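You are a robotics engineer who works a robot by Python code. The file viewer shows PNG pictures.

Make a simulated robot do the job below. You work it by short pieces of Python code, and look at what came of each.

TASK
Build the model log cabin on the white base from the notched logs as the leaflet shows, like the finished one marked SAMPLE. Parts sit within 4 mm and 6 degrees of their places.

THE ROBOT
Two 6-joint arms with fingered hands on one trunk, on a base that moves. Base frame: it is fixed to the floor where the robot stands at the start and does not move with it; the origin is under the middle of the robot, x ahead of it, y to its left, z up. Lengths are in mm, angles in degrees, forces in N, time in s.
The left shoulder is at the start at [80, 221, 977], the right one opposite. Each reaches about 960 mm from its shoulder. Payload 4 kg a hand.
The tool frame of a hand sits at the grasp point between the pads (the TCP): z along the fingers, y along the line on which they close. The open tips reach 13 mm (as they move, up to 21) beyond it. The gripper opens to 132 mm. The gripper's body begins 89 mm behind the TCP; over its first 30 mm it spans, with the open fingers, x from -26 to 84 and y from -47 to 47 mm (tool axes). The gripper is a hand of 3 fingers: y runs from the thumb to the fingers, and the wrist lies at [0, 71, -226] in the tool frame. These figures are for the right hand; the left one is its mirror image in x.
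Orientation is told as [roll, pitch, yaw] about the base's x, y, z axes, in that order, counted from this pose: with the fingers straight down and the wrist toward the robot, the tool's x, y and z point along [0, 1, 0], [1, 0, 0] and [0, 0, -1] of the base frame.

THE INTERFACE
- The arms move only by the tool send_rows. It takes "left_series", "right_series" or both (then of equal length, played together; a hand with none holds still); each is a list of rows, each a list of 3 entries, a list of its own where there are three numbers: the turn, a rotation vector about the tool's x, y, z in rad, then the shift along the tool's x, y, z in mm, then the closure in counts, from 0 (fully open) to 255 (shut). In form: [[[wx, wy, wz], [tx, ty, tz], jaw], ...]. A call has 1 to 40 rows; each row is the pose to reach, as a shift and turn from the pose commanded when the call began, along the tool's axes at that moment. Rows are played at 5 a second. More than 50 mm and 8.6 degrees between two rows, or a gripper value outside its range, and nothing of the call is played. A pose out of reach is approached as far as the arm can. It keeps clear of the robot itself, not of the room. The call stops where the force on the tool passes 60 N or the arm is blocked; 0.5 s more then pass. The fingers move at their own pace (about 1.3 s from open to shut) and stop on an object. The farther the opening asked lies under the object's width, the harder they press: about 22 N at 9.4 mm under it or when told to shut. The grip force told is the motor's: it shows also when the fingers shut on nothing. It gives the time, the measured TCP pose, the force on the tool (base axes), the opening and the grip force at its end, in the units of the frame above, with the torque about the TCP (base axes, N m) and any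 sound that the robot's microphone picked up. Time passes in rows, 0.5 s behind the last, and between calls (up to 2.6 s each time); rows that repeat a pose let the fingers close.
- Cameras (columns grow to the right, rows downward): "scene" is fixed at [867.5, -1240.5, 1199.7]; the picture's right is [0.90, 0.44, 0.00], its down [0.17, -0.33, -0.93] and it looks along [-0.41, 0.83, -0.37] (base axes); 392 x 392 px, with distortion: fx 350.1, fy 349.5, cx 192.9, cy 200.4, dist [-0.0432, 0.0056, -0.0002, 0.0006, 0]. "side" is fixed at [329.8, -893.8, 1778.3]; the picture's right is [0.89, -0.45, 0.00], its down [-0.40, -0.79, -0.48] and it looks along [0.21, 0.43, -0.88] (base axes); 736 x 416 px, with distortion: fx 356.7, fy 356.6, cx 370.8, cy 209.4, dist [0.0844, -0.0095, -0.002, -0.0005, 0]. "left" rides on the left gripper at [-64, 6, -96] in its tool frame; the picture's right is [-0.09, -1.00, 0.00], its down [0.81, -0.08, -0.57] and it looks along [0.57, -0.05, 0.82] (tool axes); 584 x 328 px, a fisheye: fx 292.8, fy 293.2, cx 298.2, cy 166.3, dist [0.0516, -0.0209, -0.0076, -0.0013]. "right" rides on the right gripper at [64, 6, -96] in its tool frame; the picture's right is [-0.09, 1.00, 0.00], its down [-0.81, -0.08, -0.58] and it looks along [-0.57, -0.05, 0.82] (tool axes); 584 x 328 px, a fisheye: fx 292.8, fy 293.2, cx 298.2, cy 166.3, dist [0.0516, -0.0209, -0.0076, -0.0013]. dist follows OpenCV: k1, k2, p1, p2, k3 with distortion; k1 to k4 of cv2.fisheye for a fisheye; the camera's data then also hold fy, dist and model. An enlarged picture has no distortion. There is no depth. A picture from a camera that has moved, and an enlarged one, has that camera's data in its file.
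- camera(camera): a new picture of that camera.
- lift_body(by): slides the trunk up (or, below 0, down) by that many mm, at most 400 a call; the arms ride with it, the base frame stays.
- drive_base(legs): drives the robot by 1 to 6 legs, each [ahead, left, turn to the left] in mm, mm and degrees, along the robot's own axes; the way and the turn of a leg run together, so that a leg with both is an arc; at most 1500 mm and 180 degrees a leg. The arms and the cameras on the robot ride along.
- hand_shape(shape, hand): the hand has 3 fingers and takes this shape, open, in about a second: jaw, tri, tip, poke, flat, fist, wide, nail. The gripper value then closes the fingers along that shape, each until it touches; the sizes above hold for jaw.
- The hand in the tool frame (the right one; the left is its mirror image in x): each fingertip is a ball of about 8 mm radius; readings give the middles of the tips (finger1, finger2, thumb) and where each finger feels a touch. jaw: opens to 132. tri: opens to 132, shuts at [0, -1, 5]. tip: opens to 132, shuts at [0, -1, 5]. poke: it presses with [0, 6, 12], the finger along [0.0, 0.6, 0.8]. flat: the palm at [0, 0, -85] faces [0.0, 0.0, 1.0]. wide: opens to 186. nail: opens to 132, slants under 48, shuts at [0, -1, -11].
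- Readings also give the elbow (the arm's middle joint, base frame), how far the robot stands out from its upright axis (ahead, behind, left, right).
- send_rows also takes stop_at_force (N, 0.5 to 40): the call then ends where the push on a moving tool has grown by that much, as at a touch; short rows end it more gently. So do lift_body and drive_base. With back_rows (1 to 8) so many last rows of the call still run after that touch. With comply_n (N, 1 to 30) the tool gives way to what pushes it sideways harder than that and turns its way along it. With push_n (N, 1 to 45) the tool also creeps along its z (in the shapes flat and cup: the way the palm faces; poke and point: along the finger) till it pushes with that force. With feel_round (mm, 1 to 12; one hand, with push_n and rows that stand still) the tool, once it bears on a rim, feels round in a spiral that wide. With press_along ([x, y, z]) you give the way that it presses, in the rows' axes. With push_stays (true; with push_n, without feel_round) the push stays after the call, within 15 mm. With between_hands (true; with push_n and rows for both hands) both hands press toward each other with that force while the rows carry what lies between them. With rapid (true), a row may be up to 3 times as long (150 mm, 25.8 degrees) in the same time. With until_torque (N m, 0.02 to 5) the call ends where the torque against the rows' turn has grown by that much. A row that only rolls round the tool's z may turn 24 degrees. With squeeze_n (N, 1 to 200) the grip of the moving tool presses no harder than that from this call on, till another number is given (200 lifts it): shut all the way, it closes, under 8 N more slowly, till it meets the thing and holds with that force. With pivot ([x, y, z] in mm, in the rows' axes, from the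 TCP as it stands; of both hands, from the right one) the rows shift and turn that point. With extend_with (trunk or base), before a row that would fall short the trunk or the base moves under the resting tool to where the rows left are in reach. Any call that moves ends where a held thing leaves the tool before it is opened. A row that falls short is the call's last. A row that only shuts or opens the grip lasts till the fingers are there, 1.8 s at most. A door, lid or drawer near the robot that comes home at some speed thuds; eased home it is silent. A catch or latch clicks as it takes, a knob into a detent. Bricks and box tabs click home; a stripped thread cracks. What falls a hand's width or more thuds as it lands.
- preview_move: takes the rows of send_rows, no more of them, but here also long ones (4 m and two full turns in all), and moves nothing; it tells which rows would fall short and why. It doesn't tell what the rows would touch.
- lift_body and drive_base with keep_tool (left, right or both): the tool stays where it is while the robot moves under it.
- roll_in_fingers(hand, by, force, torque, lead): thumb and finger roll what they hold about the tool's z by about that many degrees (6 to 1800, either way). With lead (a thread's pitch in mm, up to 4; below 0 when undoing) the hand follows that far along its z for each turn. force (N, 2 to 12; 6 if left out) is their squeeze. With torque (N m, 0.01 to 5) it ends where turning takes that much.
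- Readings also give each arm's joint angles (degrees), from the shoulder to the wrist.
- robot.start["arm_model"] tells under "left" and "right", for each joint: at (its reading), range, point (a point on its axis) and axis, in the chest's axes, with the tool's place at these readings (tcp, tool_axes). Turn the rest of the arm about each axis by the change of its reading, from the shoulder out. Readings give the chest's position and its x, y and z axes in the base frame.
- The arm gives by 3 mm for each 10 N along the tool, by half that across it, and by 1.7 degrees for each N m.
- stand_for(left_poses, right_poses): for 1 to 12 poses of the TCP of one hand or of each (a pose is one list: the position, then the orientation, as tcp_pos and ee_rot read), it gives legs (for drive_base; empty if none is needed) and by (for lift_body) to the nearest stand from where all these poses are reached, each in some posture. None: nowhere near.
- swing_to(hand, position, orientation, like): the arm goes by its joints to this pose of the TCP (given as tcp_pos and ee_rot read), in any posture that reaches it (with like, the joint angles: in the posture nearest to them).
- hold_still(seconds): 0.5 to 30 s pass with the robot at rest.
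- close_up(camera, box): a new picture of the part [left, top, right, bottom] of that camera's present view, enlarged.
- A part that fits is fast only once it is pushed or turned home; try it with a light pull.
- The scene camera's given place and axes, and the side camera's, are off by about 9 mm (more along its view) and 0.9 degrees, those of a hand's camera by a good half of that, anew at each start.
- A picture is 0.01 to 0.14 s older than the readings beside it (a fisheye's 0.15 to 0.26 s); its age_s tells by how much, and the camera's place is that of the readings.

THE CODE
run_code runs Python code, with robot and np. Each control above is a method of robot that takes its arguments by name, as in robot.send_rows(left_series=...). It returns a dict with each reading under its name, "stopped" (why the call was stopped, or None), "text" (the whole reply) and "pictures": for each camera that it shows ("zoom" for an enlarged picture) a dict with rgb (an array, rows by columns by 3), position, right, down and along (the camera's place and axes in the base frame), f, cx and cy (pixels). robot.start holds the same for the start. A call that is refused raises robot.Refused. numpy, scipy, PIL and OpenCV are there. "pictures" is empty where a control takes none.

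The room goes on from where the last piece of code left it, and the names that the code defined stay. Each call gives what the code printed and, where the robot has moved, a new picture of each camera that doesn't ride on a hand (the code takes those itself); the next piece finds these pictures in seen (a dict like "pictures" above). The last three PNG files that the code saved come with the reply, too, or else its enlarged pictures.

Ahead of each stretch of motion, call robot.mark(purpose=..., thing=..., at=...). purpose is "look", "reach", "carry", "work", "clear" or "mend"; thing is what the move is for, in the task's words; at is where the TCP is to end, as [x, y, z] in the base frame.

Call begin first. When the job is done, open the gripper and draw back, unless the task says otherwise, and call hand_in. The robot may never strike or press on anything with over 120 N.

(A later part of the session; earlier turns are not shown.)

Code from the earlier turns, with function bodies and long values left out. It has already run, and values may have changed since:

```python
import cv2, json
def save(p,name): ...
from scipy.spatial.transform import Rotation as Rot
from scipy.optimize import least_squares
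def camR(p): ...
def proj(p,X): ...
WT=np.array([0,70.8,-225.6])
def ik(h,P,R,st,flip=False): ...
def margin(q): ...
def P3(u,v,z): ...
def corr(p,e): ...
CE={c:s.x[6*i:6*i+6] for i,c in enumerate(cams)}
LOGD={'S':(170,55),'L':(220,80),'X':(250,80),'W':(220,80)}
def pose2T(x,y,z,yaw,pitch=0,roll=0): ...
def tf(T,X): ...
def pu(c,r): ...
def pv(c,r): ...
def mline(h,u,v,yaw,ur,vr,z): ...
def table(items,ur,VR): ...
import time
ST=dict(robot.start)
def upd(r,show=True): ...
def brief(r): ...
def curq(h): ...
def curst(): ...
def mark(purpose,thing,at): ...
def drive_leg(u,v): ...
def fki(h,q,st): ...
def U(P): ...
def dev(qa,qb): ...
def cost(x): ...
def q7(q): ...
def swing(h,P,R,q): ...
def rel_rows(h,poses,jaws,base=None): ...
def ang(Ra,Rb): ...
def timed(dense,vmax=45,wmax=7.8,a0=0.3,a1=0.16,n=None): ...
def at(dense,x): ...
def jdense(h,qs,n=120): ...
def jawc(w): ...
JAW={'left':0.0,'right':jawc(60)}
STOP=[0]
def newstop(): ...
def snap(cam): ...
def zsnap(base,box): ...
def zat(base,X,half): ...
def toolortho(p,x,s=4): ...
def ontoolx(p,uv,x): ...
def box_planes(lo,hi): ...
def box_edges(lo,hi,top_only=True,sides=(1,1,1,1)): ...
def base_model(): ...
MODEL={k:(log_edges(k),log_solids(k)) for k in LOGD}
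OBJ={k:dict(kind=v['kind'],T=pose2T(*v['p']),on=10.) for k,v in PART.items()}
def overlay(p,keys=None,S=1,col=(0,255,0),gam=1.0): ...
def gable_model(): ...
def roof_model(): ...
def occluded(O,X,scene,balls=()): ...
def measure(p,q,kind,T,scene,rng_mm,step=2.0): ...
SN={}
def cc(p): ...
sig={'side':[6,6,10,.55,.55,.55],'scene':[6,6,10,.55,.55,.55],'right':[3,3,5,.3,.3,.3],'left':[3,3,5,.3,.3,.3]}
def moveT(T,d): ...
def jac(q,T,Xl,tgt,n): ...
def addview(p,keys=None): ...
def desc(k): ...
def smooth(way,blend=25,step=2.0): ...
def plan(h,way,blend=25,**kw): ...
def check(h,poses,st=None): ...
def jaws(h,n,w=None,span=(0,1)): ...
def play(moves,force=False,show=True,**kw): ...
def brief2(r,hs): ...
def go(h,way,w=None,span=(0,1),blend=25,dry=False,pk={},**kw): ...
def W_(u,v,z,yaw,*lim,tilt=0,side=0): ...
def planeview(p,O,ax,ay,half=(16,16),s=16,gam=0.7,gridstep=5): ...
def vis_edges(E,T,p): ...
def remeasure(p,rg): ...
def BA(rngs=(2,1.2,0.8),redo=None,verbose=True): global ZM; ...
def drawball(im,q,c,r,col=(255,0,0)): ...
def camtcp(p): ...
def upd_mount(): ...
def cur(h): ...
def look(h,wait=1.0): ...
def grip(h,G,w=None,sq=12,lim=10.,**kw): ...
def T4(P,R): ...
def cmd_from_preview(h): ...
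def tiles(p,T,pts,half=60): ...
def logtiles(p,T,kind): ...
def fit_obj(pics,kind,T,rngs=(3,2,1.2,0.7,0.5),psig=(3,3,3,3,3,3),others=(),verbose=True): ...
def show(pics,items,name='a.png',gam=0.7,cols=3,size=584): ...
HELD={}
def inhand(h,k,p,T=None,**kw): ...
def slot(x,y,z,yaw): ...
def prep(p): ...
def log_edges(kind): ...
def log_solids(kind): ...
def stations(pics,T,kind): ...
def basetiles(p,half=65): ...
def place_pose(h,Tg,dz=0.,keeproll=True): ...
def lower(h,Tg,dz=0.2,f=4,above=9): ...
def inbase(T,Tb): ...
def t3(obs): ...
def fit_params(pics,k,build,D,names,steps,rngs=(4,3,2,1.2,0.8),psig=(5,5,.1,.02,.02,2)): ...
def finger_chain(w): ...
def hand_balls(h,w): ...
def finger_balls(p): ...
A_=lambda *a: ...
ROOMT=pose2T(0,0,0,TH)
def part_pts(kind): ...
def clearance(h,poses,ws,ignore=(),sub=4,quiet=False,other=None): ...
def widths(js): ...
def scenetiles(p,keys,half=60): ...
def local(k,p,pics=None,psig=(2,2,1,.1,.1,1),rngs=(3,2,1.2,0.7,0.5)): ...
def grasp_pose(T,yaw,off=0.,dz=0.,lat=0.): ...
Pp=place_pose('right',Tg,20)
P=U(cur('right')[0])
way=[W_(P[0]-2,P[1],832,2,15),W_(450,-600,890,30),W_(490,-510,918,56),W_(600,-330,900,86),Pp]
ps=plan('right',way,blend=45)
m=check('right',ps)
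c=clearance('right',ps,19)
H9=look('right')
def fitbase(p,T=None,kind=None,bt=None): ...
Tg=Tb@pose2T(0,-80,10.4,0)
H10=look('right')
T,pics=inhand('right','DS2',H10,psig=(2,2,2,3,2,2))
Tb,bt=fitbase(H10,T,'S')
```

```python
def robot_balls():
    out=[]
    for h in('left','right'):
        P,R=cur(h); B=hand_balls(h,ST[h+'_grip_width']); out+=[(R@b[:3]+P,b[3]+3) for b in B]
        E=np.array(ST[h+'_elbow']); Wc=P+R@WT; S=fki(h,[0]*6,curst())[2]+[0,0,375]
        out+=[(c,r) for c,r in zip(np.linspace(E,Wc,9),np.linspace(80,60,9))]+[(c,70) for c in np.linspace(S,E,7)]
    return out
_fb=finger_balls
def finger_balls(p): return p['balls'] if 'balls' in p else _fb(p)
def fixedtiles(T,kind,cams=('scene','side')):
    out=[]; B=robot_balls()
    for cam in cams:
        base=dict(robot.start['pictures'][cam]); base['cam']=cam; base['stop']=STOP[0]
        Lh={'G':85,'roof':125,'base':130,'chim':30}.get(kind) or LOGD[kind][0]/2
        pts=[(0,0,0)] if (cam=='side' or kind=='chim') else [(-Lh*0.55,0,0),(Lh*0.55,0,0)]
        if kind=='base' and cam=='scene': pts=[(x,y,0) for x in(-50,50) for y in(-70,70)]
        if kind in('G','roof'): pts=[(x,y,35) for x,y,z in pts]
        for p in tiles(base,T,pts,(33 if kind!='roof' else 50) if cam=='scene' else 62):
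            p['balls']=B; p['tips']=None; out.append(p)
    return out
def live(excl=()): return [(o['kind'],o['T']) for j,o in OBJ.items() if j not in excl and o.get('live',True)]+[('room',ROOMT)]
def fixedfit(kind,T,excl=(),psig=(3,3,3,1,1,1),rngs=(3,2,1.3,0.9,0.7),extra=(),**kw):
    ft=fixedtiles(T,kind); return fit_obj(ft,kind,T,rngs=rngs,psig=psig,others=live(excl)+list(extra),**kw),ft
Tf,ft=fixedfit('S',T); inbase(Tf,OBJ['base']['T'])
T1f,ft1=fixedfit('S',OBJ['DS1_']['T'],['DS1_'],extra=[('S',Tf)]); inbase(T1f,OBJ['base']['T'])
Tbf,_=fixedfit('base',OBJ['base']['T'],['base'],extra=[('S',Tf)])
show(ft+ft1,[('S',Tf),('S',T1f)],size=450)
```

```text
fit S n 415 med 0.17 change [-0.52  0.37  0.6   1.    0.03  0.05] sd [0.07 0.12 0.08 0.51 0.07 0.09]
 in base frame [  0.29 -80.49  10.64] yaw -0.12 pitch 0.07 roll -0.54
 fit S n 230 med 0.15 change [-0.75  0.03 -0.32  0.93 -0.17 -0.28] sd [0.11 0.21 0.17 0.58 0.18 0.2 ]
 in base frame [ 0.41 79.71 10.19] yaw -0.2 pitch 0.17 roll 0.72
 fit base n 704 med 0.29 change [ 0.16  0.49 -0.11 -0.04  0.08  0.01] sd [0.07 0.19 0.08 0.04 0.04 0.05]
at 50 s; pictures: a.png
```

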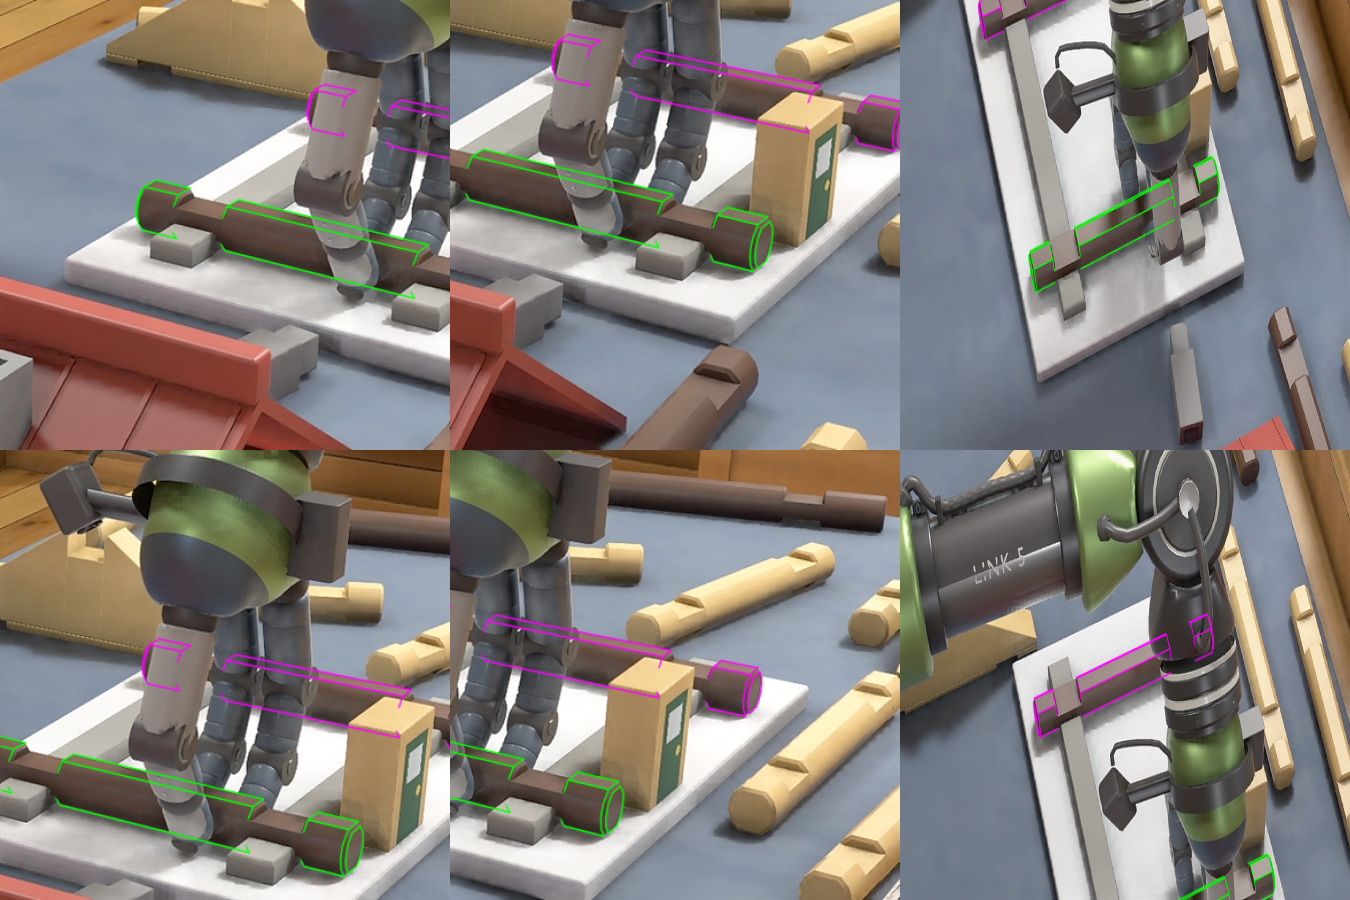

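```python
OBJ['DS1_']['T']=slot(0.4,79.8,10.3,0)
def placed(h,T):
    k=HELD.pop(h)[0]; OBJ[k+'_']=dict(kind=OBJ[k]['kind'],T=T.copy(),on=None,ts=0.3)
placed('right',slot(0.3,-80.4,10.3,0))
def release_plan(h,way,w=32,w2=None,blend=40,up=28,**kw):
    P,R=cur(h); ps=[(P,R)]+plan(h,[(P+[0,0,up],R,14.)]+list(way),blend=blend,**kw); n=len(ps)
    js=[jawc(w)]*n
    if w2 is not None: js=[jawc(w+(w2-w)*np.clip((i-4)/max(1,n-6),0,1)) for i in range(n)]
    return ps,js
psR,jsR=release_plan('right',[W_(665,-330,930,100),W_(690,-470,960,128)]); check('right',psR); clearance('right',psR,widths(jsR))
print(desc('DL1'),desc('G1'),U(cur('left')[0]))
way=[W_(730,420,935,-105),W_(800,200,900,-172),W_(805,176,872,-180)]
psL=plan('left',way,blend=90); check('left',psL); jsL=jaws('left',len(psL),34,(0.1,0.8)); clearance('left',psL,widths(jsL))
st=curst()
for zc in (1414,1390,1370):
    print(zc,[ (lambda s: None if s is None else (round(s[0][2]),round(margin(s[0]),1)))(ik('left',*W_(805,v,z,180),st[:3]+(zc,))) for v,z in ((174,802),(212,802),(174,830),(174,880))])
```

```text
right: 14 rows, min margin 15.5 at row 13, last 15.5, min elbow 71, max joint step 10
 clear: hand-base 0.1@0.0, hand-DS2_ 4.3@2.8, hand-chim 24.5@0.0
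[805.  100.5 800.7 -90.1] [769.   72.6 790.8  92.2] [617.6 744.7 979. ]
left: 28 rows, min margin 5.2 at row 0, last 5.5, min elbow 58, max joint step 6
 clear: 
1414 [(40, 9.3), (43, 3.2), (49, 7.5), (60, 5.5)]
1390 [(48, 7.7), (50, 2.3), (55, 6.4), (64, 4.8)]
1370 [(53, 6.7), (55, 1.7), (59, 5.7), (67, 4.2)]
at 50 s; pictures: none, as the robot has not moved
```

```python
def release_plan(h,way,w=31,w2=None,blend=40,up=28,**kw):
    P,R=cur(h); D=smooth([(P+[0,0,0.6],R),(P+[0,0,up],R,14.)]+list(way),blend); ps=[(P+[0,0,0.3],R),(P+[0,0,0.6],R)]+[at(D,x) for x in timed(D,**kw)]; n=len(ps)
    js=[jawc(w)]*n
    if w2 is not None: js=[jawc(w+(w2-w)*np.clip((i-5)/max(1,n-7),0,1)) for i in range(n)]
    return ps,js
psR,jsR=release_plan('right',[W_(665,-330,930,100),W_(690,-470,960,128)])
way=[W_(730,420,935,-105),W_(800,200,895,-172),W_(804,176,838,-180,15)]
psL=plan('left',way,blend=70); check('left',psL); jsL=jaws('left',len(psL),34,(0.1,0.8)); clearance('left',psL,widths(jsL))
mark('reach','long dark log',P3(804,176,803))
r=play({'right':(psR,jsR),'left':(psL,jsL)})
L1=look('left'); print(ST['left_fingertips'])
save(overlay(L1,['DL1','G1','W1','LS2','LS4','LS3'],S=2),'a.png')
```

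```text
left: 31 rows, min margin 5.2 at row 0, last 6.8, min elbow 51, max joint step 6
 clear: hand-DL1 21.9@31.0, hand-G1 23.4@31.0
t=57.3 stopped=None chest z 1414.2
 r uvz=[ 688.9 -470.4  958.4] rpy=[  0.1  -0.2 128.1] F=[0.4, 0.7, -0.3] w=30.7 g=0.0 q=[  27.6   27.7   83.5  -15.7  -74.3 -156.7]
 l uvz=[802.8 174.8 840.2] rpy=[ -0.1   0.  180. ] F=[0.0, -0.5, 0.4] w=32.7 g=0.0 q=[ -10.3   32.4   55.3   -9.   -48.5 -166. ]
 left joints allow a turn about the tool's z of: [0.0, -60.0]
 right joints allow a turn about the tool's z of: [90.0, -10.0]
left by camera [801.54 174.35 838.94] [ -0.06  -0.03 179.99] minus reading [-1.24 -0.41 -1.26]
[[-12.0, 24.2, 5.4], [11.6, 25.0, 6.6], [-0.3, -26.7, 4.1]]
at 57 s; pictures: scene, side, a.png
```

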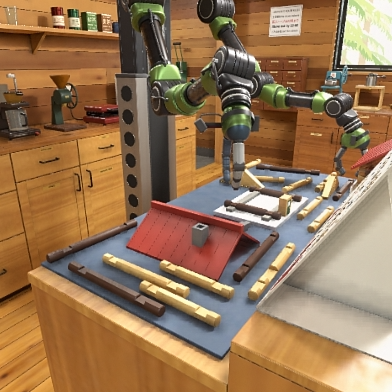

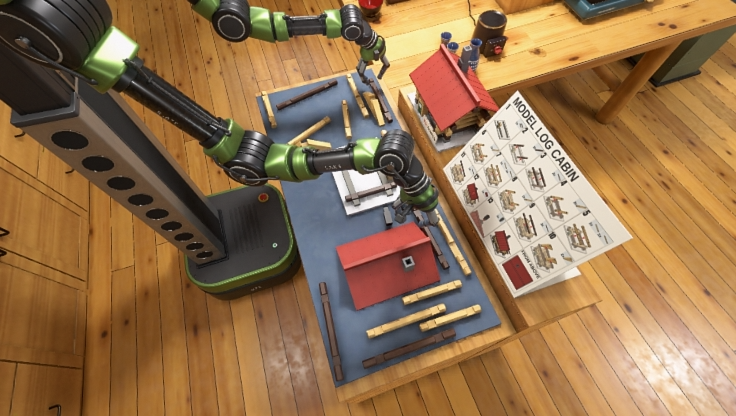

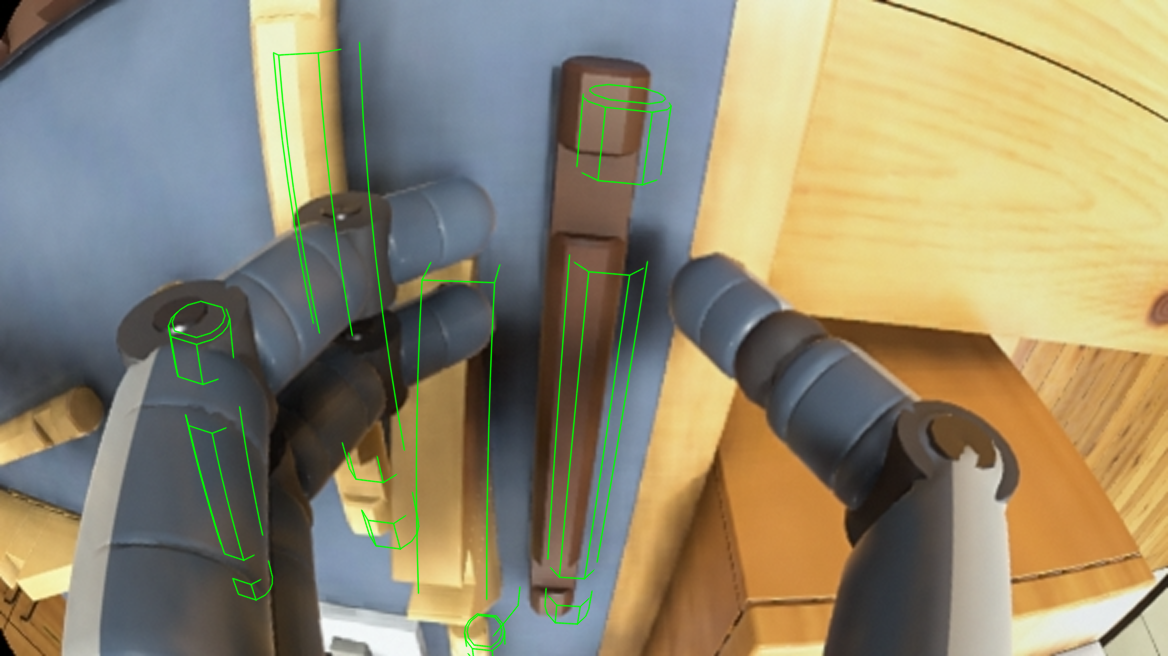

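```python
TD=OBJ['DL1']['T']; TW=OBJ['W1']['T']
cor=[(tf(TD,[-68.25,0,10]),(590,238)),(tf(TD,[-108.5,0,10]),(606,68)),(tf(TD,[-91.75,0,10]),(599,153)),(tf(TD,[68.25,0,10]),(553,567)),(tf(TD,[108.5,0,10]),(552,614)),(tf(TW,[-68.25,0,10]),(280,15)),(tf(TW,[108.5,0,10]),(372,533))]
s=least_squares(lambda e: np.r_[np.concatenate([(proj(corr(L1,e),X)-np.array(uv)/2)/1.5 for X,uv in cor]),e/sig['left']],np.zeros(6)); print(s.x,s.fun)
CE['left']=s.x
L1t=logtiles(L1,TD,'L')+[zsnap(L1,b) for b in([90,0,210,120],[140,170,290,320],[0,170,150,320])]
for p in L1t: addview(p)
sig['left']=[4,4,6,.4,.4,.4]
BA((3,2,1.2,0.8,0.6),redo=L1t,verbose=True); print(desc('DL1'),desc('G1'))
show(L1t,[('L',OBJ['DL1']['T']),('W',OBJ['W1']['T']),('G',OBJ['G1']['T']),('S',OBJ['LS2']['T']),('G',OBJ['G2']['T'])],size=450)
P,R=L1['tcp']; ims=[]
for t in L1['tips']:
    c=R@t+P; p=zat(L1,c,50); im=np.clip(255*(p['rgb']/255.)**0.6,0,255).astype(np.uint8); drawball(im,cc(p),c,8); ims.append(cv2.resize(im,(400,400)))
save(np.hstack(ims),'b.png')
```

```text
[ 4.1  7.   4.3  0.1  0.2 -0.3] [-0.1  1.2  0.8  1.   0.3 -2.2  1.3 -0.6  0.1 -0.3 -1.   1.2 -0.9 -0.4  1.4  2.3  0.9  0.2  0.6 -0.8]
ZM 790.22 +- 1.42 median mm {'side': 0.1, 'scene': 0.16, 'right': 0.11, 'left': 0.35}
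side [-2.23 -9.14  3.02  0.03 -0.12  0.68] [0.91 0.93 1.28 0.02 0.04 0.06]
scene [-1.88  7.96  7.59  0.74 -0.71 -0.16] [1.47 1.34 0.66 0.01 0.07 0.03]
right [-1.55  2.42  2.65  0.21  0.45  0.12] [0.45 0.89 1.21 0.05 0.06 0.07]
left [ 3.74  5.59  5.81 -0.01  0.29 -0.4 ] [0.85 1.16 1.38 0.1  0.11 0.11]
(1, 'right') [ 0.22 -0.62  0.53  0.05 -0.03  0.03]
(0, 'right') [-0.56  0.12  0.05 -0.   -0.01  0.02]
(2, 'right') [-0.05  0.55 -0.08 -0.01 -0.02 -0.05]
(7, 'right') [ 0.33  0.04 -0.46 -0.01  0.1   0.02]
(13, 'left') [ 0.08  0.13  0.06 -0.    0.02 -0.02]
base [ 640.54 -188.86  802.08   -0.21] [0.41 0.57 1.42 0.02 0.02 0.07]
[804.7 101.  800.2 -90.1] [768.6  71.3 790.2  92.1]
at 57 s; pictures: a.png, b.png
```

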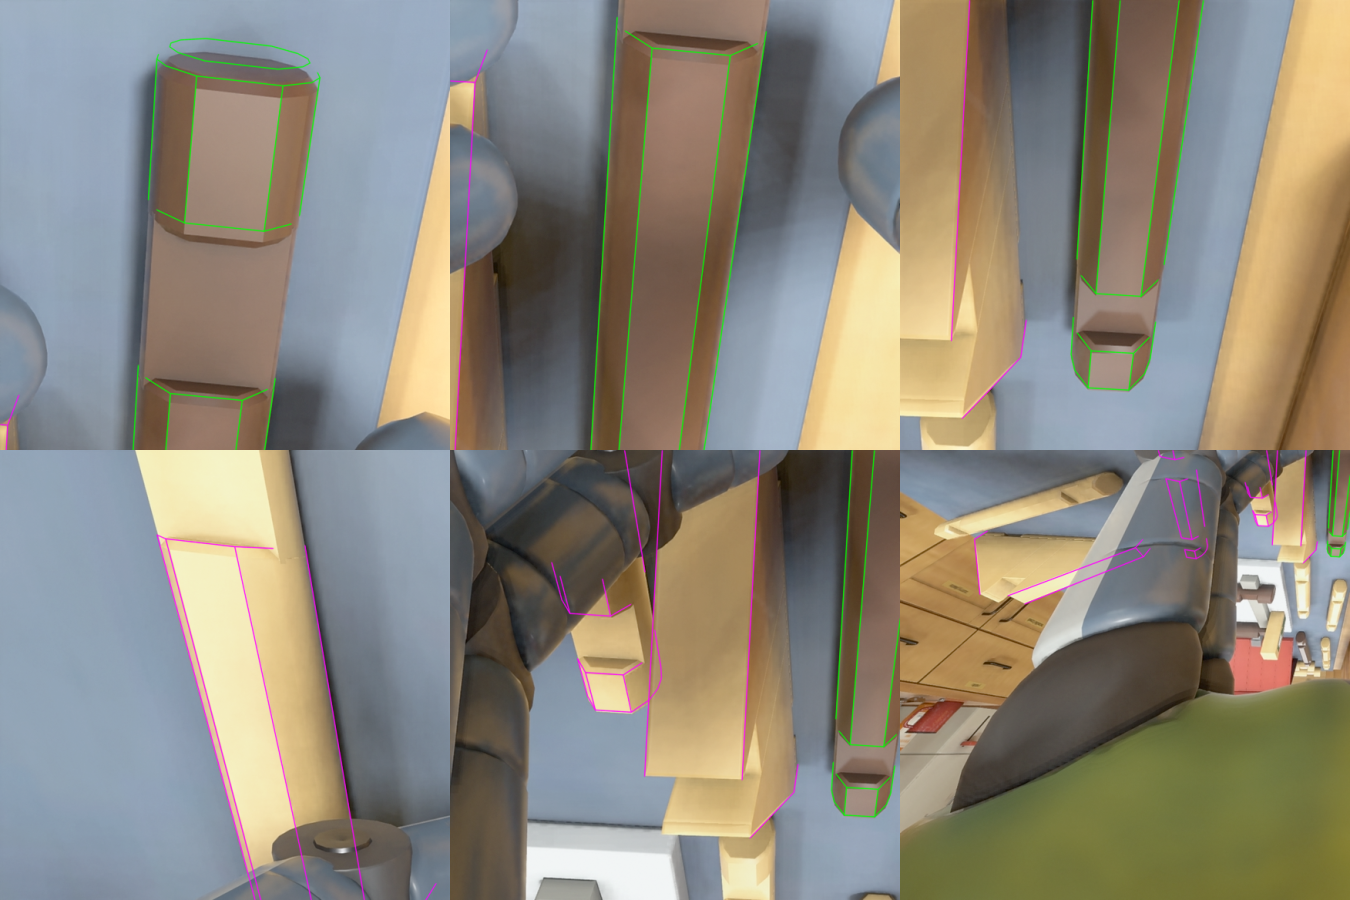

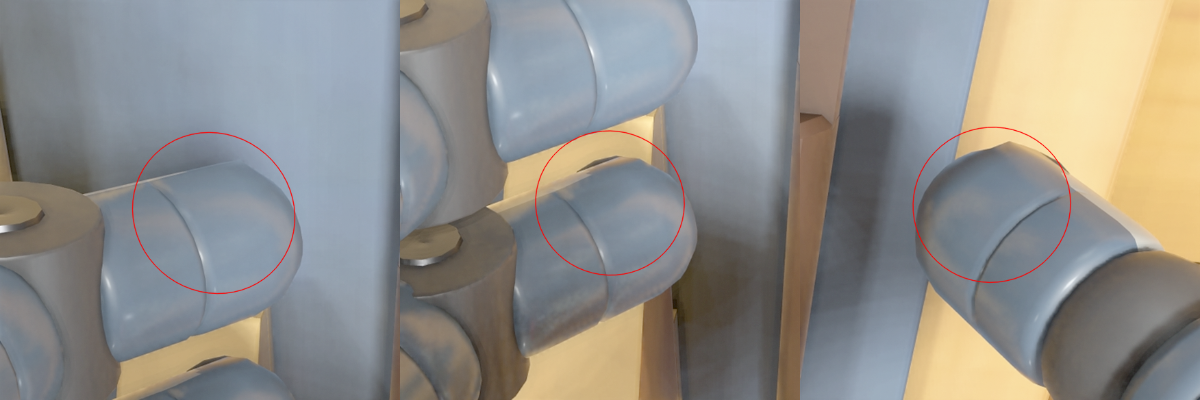

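```python
CE['left']=CE['left']+[0,-1.3,0.7,0,0,0]
BA((1.5,1.2,0.8,0.6),redo=L1t,verbose=False); print(desc('DL1'),desc('G1'))
T,_=local('DL1',L1,L1t[:3]); stations(L1t[:3],T,'L')
show(L1t[:3],[('L',OBJ['DL1']['T']),('W',OBJ['W1']['T']),('G',OBJ['G1']['T'])],size=500)
```

```text
ZM 790.23 +- 1.42 median mm {'side': 0.1, 'scene': 0.16, 'right': 0.11, 'left': 0.25}
left [ 4.11  4.71  4.89 -0.01  0.28 -0.42] [0.85 1.16 1.38 0.1  0.11 0.11]
right [-1.54  2.57  2.67  0.22  0.44  0.14] [0.45 0.89 1.21 0.05 0.06 0.07]
(13, 'left') [ 0.09  0.11  0.05 -0.    0.02 -0.03]
base [ 640.58 -189.04  802.22   -0.22] [0.41 0.57 1.42 0.02 0.02 0.07]
[805.  100.8 800.2 -90.1] [768.8  72.4 790.2  92.1]
 fit L n 286 med 0.03 change [-0.12 -0.16  0.03 -0.    0.   -0.02] sd [0.07 0.02 0.13 0.09 0.06 0.02]
x-108.5s 0.05 | x-108.5t -0.05 | x-110.0s 0.16 | x-68.2s 0.17 | x-68.2t 0.10 | x-91.8s 0.39 | x-91.8t 0.05 | x108.5t -0.03 | x91.8t -0.12 | y-10.0,1.8,-1 0.12 | y-10.0,1.8,-2 0.11 | y-10.0,1.8,-3 0.11 | y-10.0,1.8,0 0.16 | y-10.0,1.8,1 0.18 | y-10.0,1.8,2 0.26 | y-5.0,10.0,-1 0.16 | y-5.0,10.0,-2 0.13 | y-5.0,10.0,-3 0.15 | y-5.0,10.0,0 0.20 | y-5.0,10.0,1 0.22 | y-5.0,10.0,2 0.25 | y10.0,1.8,-1 0.12 | y10.0,1.8,-2 0.18 | y10.0,1.8,-3 0.16 | y10.0,1.8,0 0.18 | y10.0,1.8,1 0.20 | y10.0,1.8,2 0.25 | y5.0,10.0,-1 0.13 | y5.0,10.0,-2 0.13 | y5.0,10.0,-3 0.14 | y5.0,10.0,0 0.21 | y5.0,10.0,1 0.22 | y5.0,10.0,2 0.25
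at 57 s; pictures: a.png
```

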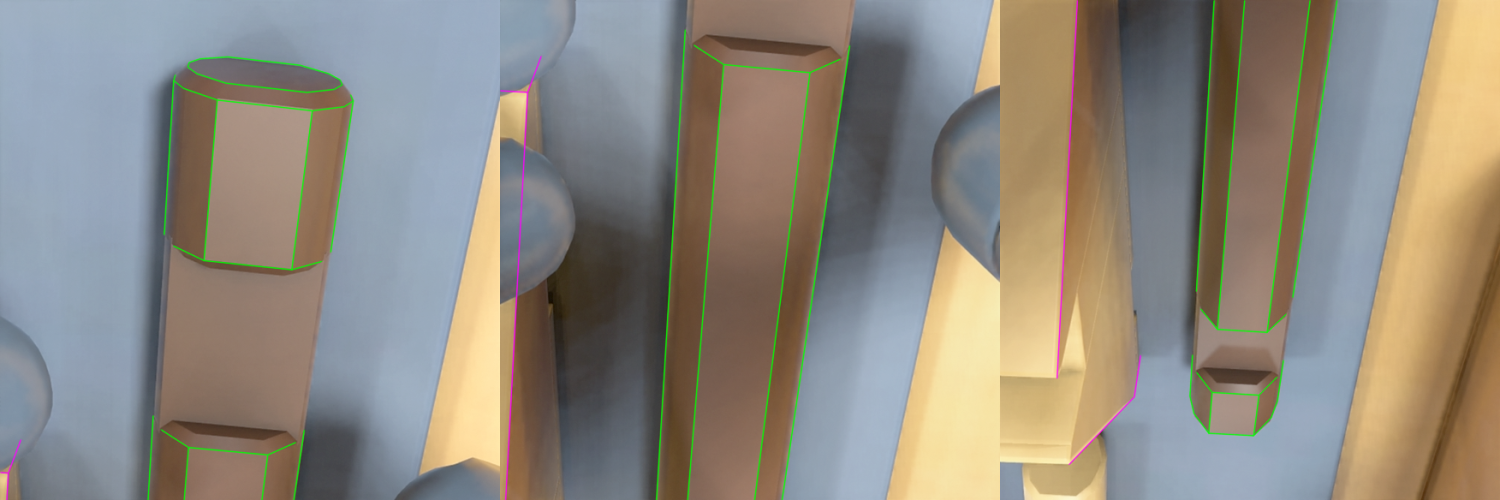

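```python
def score(pics,kind,T,others=()):
    s=0
    for p in pics:
        q=cc(p); m=measure(p,q,kind,T,[(kind,T)]+list(others),0.6)
        if m is None: continue
        r,_,Jo=jac(q,T,*m[:3]); gx=np.abs(Jo[:,:3]@T[:3,0])/m[3]; s+=(np.exp(-0.5*(r/np.hypot(0.7,0.12*m[3]))**2)*(0.3+gx)).sum()
    return s
def fit_ms(pics,kind,T,psig,others=(),rngs=(3,2,1.2,0.7,0.5),verbose=True):
    T1_=fit_obj(pics,kind,T,rngs=rngs,psig=psig,others=others,verbose=False); c=[T1_]
    for dx in(-1.5,1.5): c.append(fit_obj(pics,kind,T1_@pose2T(dx,0,0,0),rngs=(0.9,0.7,0.5),psig=psig,others=others,verbose=False))
    sc=[score(pics,kind,t,others) for t in c]; Tb_=c[int(np.argmax(sc))]
    if verbose:
        D=np.linalg.inv(T)@Tb_
        with np.printoptions(precision=2): print(' fit',kind,'scores',np.round(sc),'change',D[:3,3],np.degrees(Rot.from_matrix(D[:3,:3]).as_rotvec()))
    return Tb_
def local(k,p,pics=None,psig=(2,2,1,.1,.1,1),T0=None):
    key=(p['stop'],p['cam']); sv=SN.pop(key,None); kind=OBJ[k]['kind']; T0=OBJ[k]['T'] if T0 is None else T0
    pics=pics or logtiles(p,T0,kind); T=fit_ms(pics,kind,T0,psig,live([k]))
    if sv is not None: SN[key]=sv
    return T,pics
def inhand(h,k,p,T=None,psig=(2,2,2,3,2,2),pics=None):
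    Tt=T4(*p['tcp']); T=Tt@HELD[h][1] if T is None else T; kind=OBJ[k]['kind']
    pics=pics or logtiles(p,T,kind); T=fit_ms(pics,kind,T,psig); HELD[h]=(k,np.linalg.inv(Tt)@T); H=HELD[h][1]
    with np.printoptions(precision=2): print(' in hand: centre',H[:3,3],'axis',H[:3,0]*57.3,'up',H[:3,2]*57.3)
    return T,pics
T,_=local('DL1',L1,L1t[:3])
for off in(-48,-70,-74,-78):
    G=grasp_pose(T,180,off=off,dz=2.8,lat=-1); print(off,U(G[0])); clearance('left',[G],27)
```

```text
fit L scores [134.  85.  78.] change [-0.12 -0.16  0.03] [-0.    0.   -0.02]
-48 [804.9 148.9 803. ]
 clear: hand-G1 -9.5@1.0, hand-DL1 3.0@1.0, hand-W1 22.2@1.0
-70 [804.9 170.9 803. ]
 clear: hand-G1 -1.1@1.0, hand-DL1 3.0@1.0, hand-W1 22.3@1.0
-74 [804.9 174.9 803. ]
 clear: hand-G1 1.7@1.0, hand-DL1 3.0@1.0, hand-W1 22.4@1.0
-78 [804.9 178.9 803. ]
 clear: hand-DL1 3.0@1.0, hand-G1 5.6@1.0, hand-W1 22.4@1.0
at 57 s; pictures: none, as the robot has not moved
```

```python
G=grasp_pose(T,180,off=-77,dz=0,lat=-0.5)
way=[(G[0]+[0,0,7],G[1],6.),(G[0]+[0,0,-2],G[1],1.0)]
ps=plan('left',way,blend=2,a0=0.8,a1=0.8); check('left',ps); js=jaws('left',len(ps),28,(0,0.25))
r=play({'left':(ps,js)},stop_at_force=2.5); print(ST['left_fingertips'])
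L2=look('left')
T,pics=local('DL1',L2); print('log in tool',(np.linalg.inv(T4(*L2['tcp']))@T)[:3,3])
save(overlay(L2,['DL1','G1'],S=2),'a.png')
```

```text
left: 18 rows, min margin 7.1 at row 0, last 8.8, min elbow 39, max joint step 2
t=61.0 stopped=stopped in row 16 (left hand): the force on the tool changed by as much as was asked; the commanded pose now lies on the row's line, as far along as the tool got chest z 1414.2
 l uvz=[806.5 178.1 801.2] rpy=[ -0.1   0.  180. ] F=[-0.8, 0.6, 0.2] w=27.8 g=0.1 q=[ -10.    35.    44.8  -10.1  -40.5 -164.5]
 left_touch: [None, None, [1.0, -24.9, 15.5]]
 left joints allow a turn about the tool's z of: [0.0, -40.0]
 stopped in row 16 (left hand): the force on the tool changed by as much as was asked; the commanded pose now lies on the row's line, as far along as the tool got
[[-12.0, 22.3, 4.1], [12.8, 21.9, 5.5], [0.4, -22.8, 4.6]]
left by camera [806.61 177.95 801.81] [ -0.08   0.03 180.01] minus reading [ 0.06 -0.17  0.61]
 fit L scores [28. 18. 18.] change [ 0.48 -0.94 -1.46] [-0.01  0.02 -0.62]
log in tool [77.7  2.6  3. ]
at 61 s; pictures: scene, side, a.png
```

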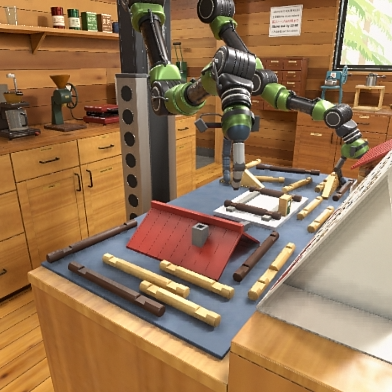

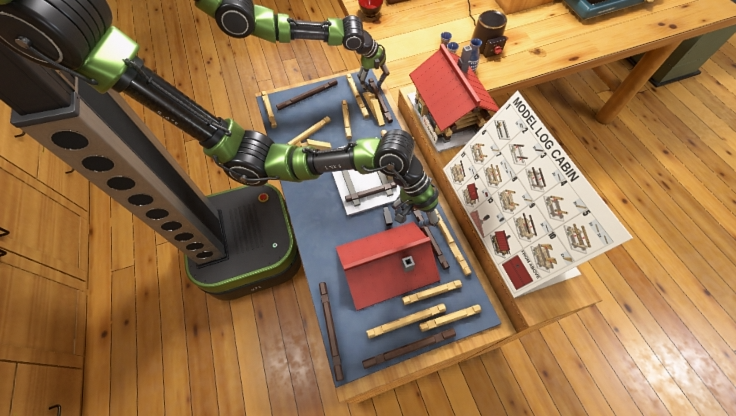

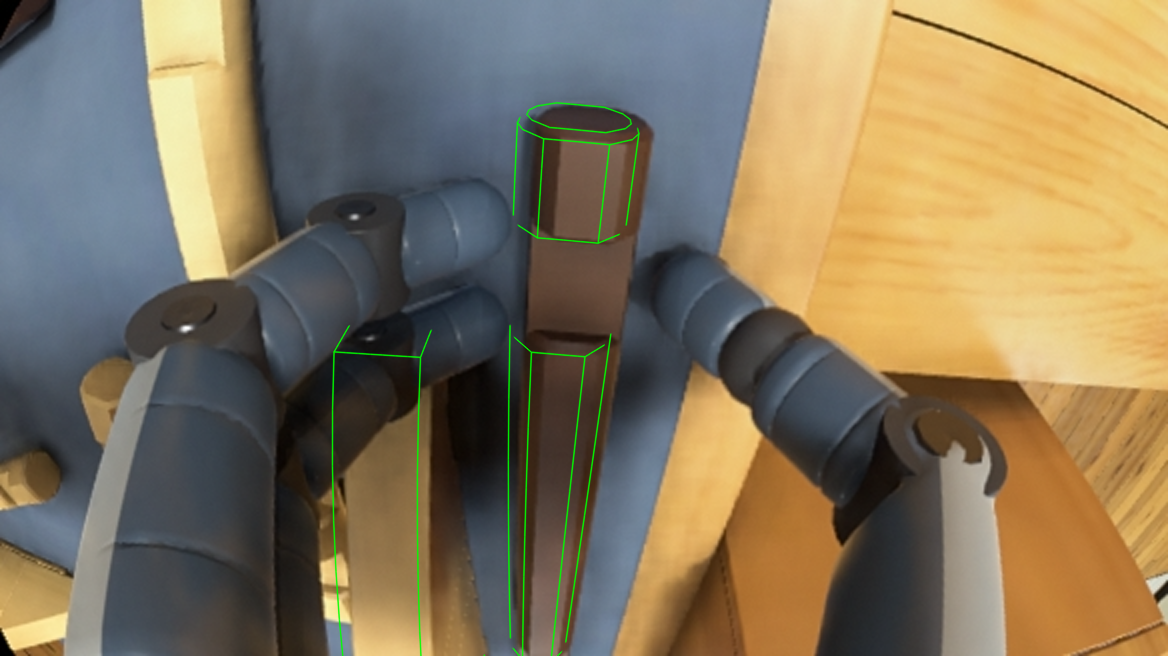

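```python
def coarse(pics,kind,T,others=(),rx=5,ry=5,rz=0,step=0.5):
    """shift of the model (its own axes) with the most edge evidence"""
    dx,dy,dz=np.meshgrid(np.arange(-rx,rx+.01,step),np.arange(-ry,ry+.01,step),np.arange(-rz,rz+.01,step*1.5) if rz else [0.],indexing='ij')
    Dv=np.c_[dx.ravel(),dy.ravel(),dz.ravel()]; S=np.zeros(len(Dv))
    for p in pics:
        q=cc(p); Xl=[];Tl=[];wt=[]
        for A,B in vis_edges(MODEL[kind][0],T,q):
            Ln=np.linalg.norm(B-A); n=max(2,int(Ln/(2.5 if Ln<15 else 7)))
            for f in (np.arange(n)+0.5)/n: Xl.append(A+(B-A)*f); Tl.append((B-A)/Ln)
        X=tf(T,np.array(Xl)); Tl=np.array(Tl); O=np.array(q['position']); H,W=p['rgb'].shape[:2]
        k=(X-O)@camR(q)[2]>25; X,Tl=X[k],Tl[k]
        if len(X)<3: continue
        uv=proj(q,X); k=(uv[:,0]>8)&(uv[:,0]<W-8)&(uv[:,1]>8)&(uv[:,1]<H-8); X,Tl,uv=X[k],Tl[k],uv[k]
        if len(X)<3: continue
        k=~occluded(O,X,[(kind,T)]+list(others),finger_balls(p) if 'tips' in p else ()); X,Tl,uv=X[k],Tl[k],uv[k]
        if len(X)<3: continue
        t=proj(q,X+0.5*Tl@T[:3,:3].T)-uv; t/=np.linalg.norm(t,axis=1)[:,None]+1e-9; n=np.c_[-t[:,1],t[:,0]]
        J=np.stack([(proj(q,X+0.2*T[:3,i])-uv)/0.2 for i in range(3)],-1); sc=np.median(np.linalg.norm(J,axis=(1,2)))/1.4
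        sg=max(1.0,0.35*sc); g=cv2.GaussianBlur(p['rgb'].astype(np.float32)/130,(0,0),sg)
        gx=cv2.Sobel(g,cv2.CV_32F,1,0)*sg/8; gy=cv2.Sobel(g,cv2.CV_32F,0,1)*sg/8
        pts=(uv[:,None]+np.einsum('nij,dj->ndi',J,Dv)).astype(np.float32)
        for c0 in range(0,len(Dv),20000):
            pp=pts[:,c0:c0+20000]
            a=cv2.remap(gx,pp[...,0].copy(),pp[...,1].copy(),cv2.INTER_LINEAR)*n[:,0,None,None]+cv2.remap(gy,pp[...,0].copy(),pp[...,1].copy(),cv2.INTER_LINEAR)*n[:,1,None,None]
            S[c0:c0+20000]+=np.sqrt(np.minimum(np.linalg.norm(a,axis=2),0.12)).sum(0)
    return T@pose2T(*Dv[S.argmax()],0)
def fit_ms(pics,kind,T,psig,others=(),verbose=True,r=(4,4,2)):
    Tc=coarse(pics,kind,T,others,*r)
    c=[fit_obj(pics,kind,t,rngs=rg,psig=psig,others=others,verbose=False) for t,rg in((Tc,(1.5,1,0.7,0.5)),(T,(3,2,1.2,0.7,0.5)))]
    sc=[score(pics,kind,t,others) for t in c]; T1_=c[int(np.argmax(sc))]
    for dx in(-1.5,1.5): c.append(fit_obj(pics,kind,T1_@pose2T(dx,0,0,0),rngs=(0.9,0.7,0.5),psig=psig,others=others,verbose=False)); sc.append(score(pics,kind,c[-1],others))
    Tb_=c[int(np.argmax(sc))]
    if verbose:
        D=np.linalg.inv(T)@Tb_
        with np.printoptions(precision=2): print(' fit',kind,'scores',np.round(sc),'change',D[:3,3],np.degrees(Rot.from_matrix(D[:3,:3]).as_rotvec()))
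    return Tb_
t0=time.time(); T,pics=local('DL1',L2,pics); print('log in tool',(np.linalg.inv(T4(*L2['tcp']))@T)[:3,3],time.time()-t0)
show(pics,[('L',T)],size=400)
```

```text
fit L scores [97. 28. 56. 53.] change [ 0.34  2.73 -0.99] [-0.01 -0.   -0.06]
log in tool [77.5 -1.1  2.5] 1.4786386489868164
at 61 s; pictures: a.png
```

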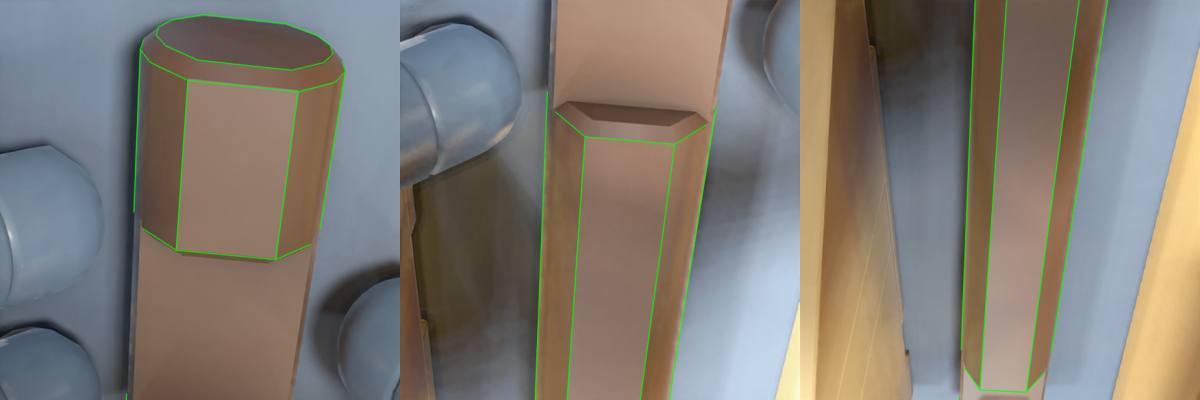

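```python
def draw_out(h,T,d,back,w=27,sq=6,lift=0.6,sign=-1):
    """pinch, draw the log by d along sign*its x, slide back, pinch again"""
    P,R=cur(h); a=T[:3,0]*sign; a[2]=0; P0_=P+[0,0,lift]
    f=[0.12,0.38,0.68,0.92,1.0]
    ps=[(P0_,R)]*2+[(P0_+a*d*x,R) for x in f]+[(P0_+a*d,R)]*2+[(P0_+a*(d-back*x),R) for x in f]+[(P0_+a*(d-back),R)]*2
    js=[JAW[h],255.]+[255.]*6+[jawc(w)]*7+[255.]
    check(h,ps); return play({h:(ps,js)},squeeze_n=sq)
mark('work','long dark log',cur('left')[0]-T[:3,0]*34)
r=draw_out('left',T,34,35.5); print(ST['left_fingertips'])
L3=look('left'); OBJ['DL1']['live']=False
T,pics=inhand('left','DL1',L3,T4(*L3['tcp'])@np.linalg.inv(T4(*L2['tcp']))@T@pose2T(-35.5,0,-0.5,0),psig=(2,3,1,3,.3,2))
show(pics,[('L',T)],size=400)
```

```text
left: 16 rows, min margin 3.4 at row 6, last 9.0, min elbow 40, max joint step 2
t=66.5 stopped=None chest z 1414.2
 l uvz=[806.4 176.9 802.3] rpy=[  0.   0. 180.] F=[0.3, 0.3, 1.1] w=16.5 g=6.1 q=[ -10.1   35.    44.9  -10.   -40.7 -164.5]
 left_mean force: [-0.19, 0.22, 0.39]
 left_touch: [[-11.6, 9.3, 5.1], [12.4, 10.7, 7.1], [0.5, -10.7, 4.0]]
 right_mean force: [-0.08, 0.22, -0.09]
 left joints allow a turn about the tool's z of: [0.0, -40.0]
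[[-12.1, 15.7, 4.5], [12.1, 16.0, 6.5], [-0.5, -16.9, 4.3]]
left by camera [805.54 178.05 802.45] [ -0.04  -0.13 180.03] minus reading [-0.88  1.16  0.15]
 fit L scores [74. 74. 60. 58.] change [-0.47  0.63  0.6 ] [ 1.71  0.15 -0.12]
 in hand: centre [41.57 -1.79  2.46] axis [57.3   0.26  0.08] up [  0.07   1.68 -57.28]
at 67 s; pictures: scene, side, a.png
```

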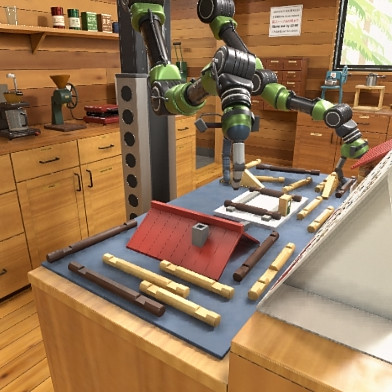

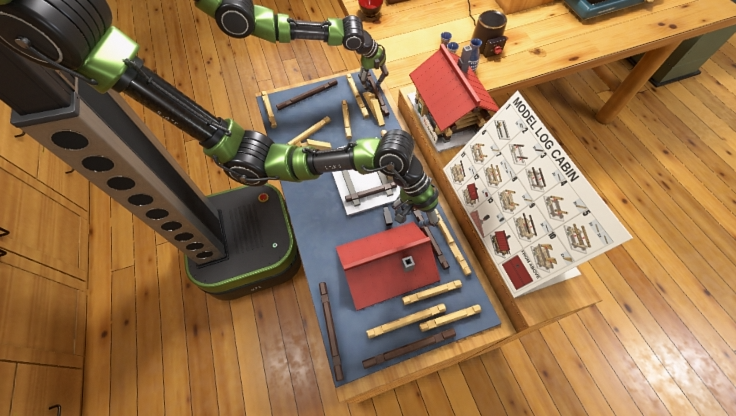

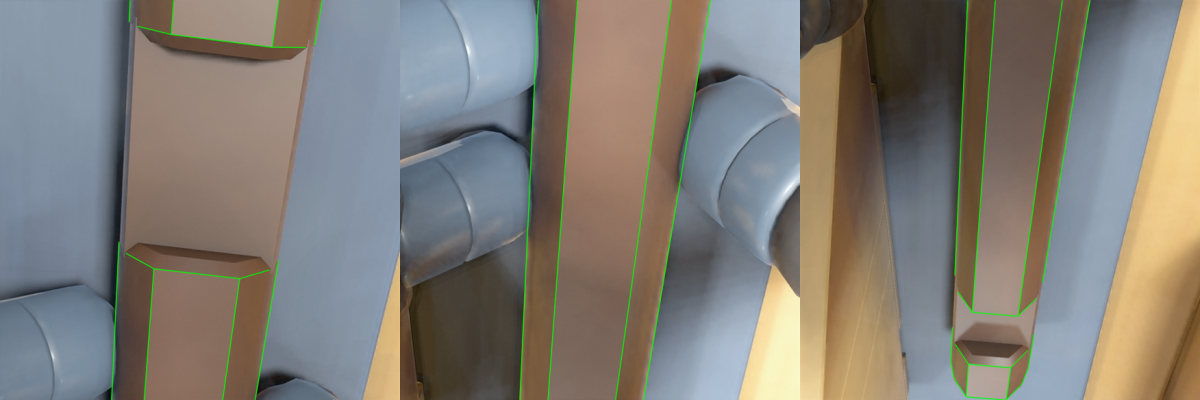

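```python
CE['left']=CE['left']-[1.6,0,0,0,0,0]
T,pics=inhand('left','DL1',L3,T@pose2T(0,-1.6,0,0),psig=(2,3,1,3,.3,2),pics=pics)
Tg=slot(-55,0,20.3,-90); Pp=place_pose('left',Tg,22); P=U(cur('left')[0])
way=[W_(P[0]+1,P[1],840,180,15),W_(P[0]-5,P[1]-25,895,180),W_(660,-70,895,180),(Pp[0]+[0,0,18],Pp[1]),(Pp[0],Pp[1],12.)]
def other_balls(h):
    g='left' if h=='right' else 'right'; P,R=cur(g); B=hand_balls(g,ST[g+'_grip_width']); E=np.array(ST[g+'_elbow']); Wc=P+R@WT
    return np.vstack([np.c_[B[:,:3]@R.T+P,B[:,3]],np.c_[np.linspace(E,Wc,9),np.linspace(75,58,9)]])
ps=plan('left',way,blend=40); m=check('left',ps); c=clearance('left',ps,19,other=other_balls('left'))
def safe(m,c,n,mm=2,cm=7,head=1.5,tail=1):
    assert m>mm and c[0][1][0]>-1.5 and all(d>cm for _,(d,x) in c if head<x<n-tail),'path not clear'
safe(m,c,len(ps))
mark('carry','long dark log',place_pose('left',Tg)[0])
r=play({'left':(ps,jaws('left',len(ps)))})
def locate(h,name='a.png'):
    """held part in the room: hand picture for the grip, fixed cameras for the place"""
    p=look(h); k=HELD[h][0]; kind=OBJ[k]['kind']; T,pics=inhand(h,k,p)
    ft=fixedtiles(T,kind); oth=live()
    Tf=fit_ms(ft,kind,T,(3,3,3,.5,.4,.4),oth,r=(3,3,2)); D=inbase(Tf,OBJ['base']['T'])
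    show(pics+ft,[(kind,T)],'b.png',size=300,cols=6); show(ft,[(kind,Tf)],name,size=450)
    return p,T,Tf
L4,T,Tf=locate('left')
```

```text
fit L scores [75. 75. 60. 58.] change [0.14 0.01 0.07] [0.   0.02 0.  ]
 in hand: centre [41.7  -0.2   2.44] axis [57.3   0.26  0.1 ] up [  0.09   1.68 -57.28]
left: 19 rows, min margin 6.8 at row 3, last 48.2, min elbow 41, max joint step 7
 clear: hand-G1 6.5@0.0, held-DS1_ 13.2@19.0, held-G1 14.9@0.0, hand-DS1_ 18.5@19.0, held-base 22.0@19.0
t=70.6 stopped=None chest z 1412.3
 l uvz=[ 585.3 -147.6  847.6] rpy=[ -0.1   0.  180. ] F=[0.4, 0.4, -1.8] w=16.1 g=5.5 q=[ -50.7   27.4   64.9  -32.5  -68.  -123.3]
 left_touch: [[-11.5, 9.7, 5.0], [11.3, 9.4, 5.0], [-0.4, -10.0, 4.2]]
 left joints allow a turn about the tool's z of: [40.0, -70.0]
left by camera [ 585.34 -148.45  845.97] [ -0.02  -0.11 180.01] minus reading [ 0.01 -0.86 -1.63]
 fit L scores [56. 71. 61. 65.] change [ 0.27  0.09 -1.39] [-0.13  1.38  0.1 ]
 in hand: centre [41.97 -0.33  3.82] axis [57.28  0.12  1.48] up [  1.47   1.56 -57.26]
 fit L scores [176. 174. 167. 173.] change [-1.56 -0.25  1.66] [-0.28 -0.31  0.12]
 in base frame [-55.21  -0.1   41.6 ] yaw -89.77 pitch -1.2 roll 1.18
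at 71 s; pictures: scene, side, b.png, a.png
```

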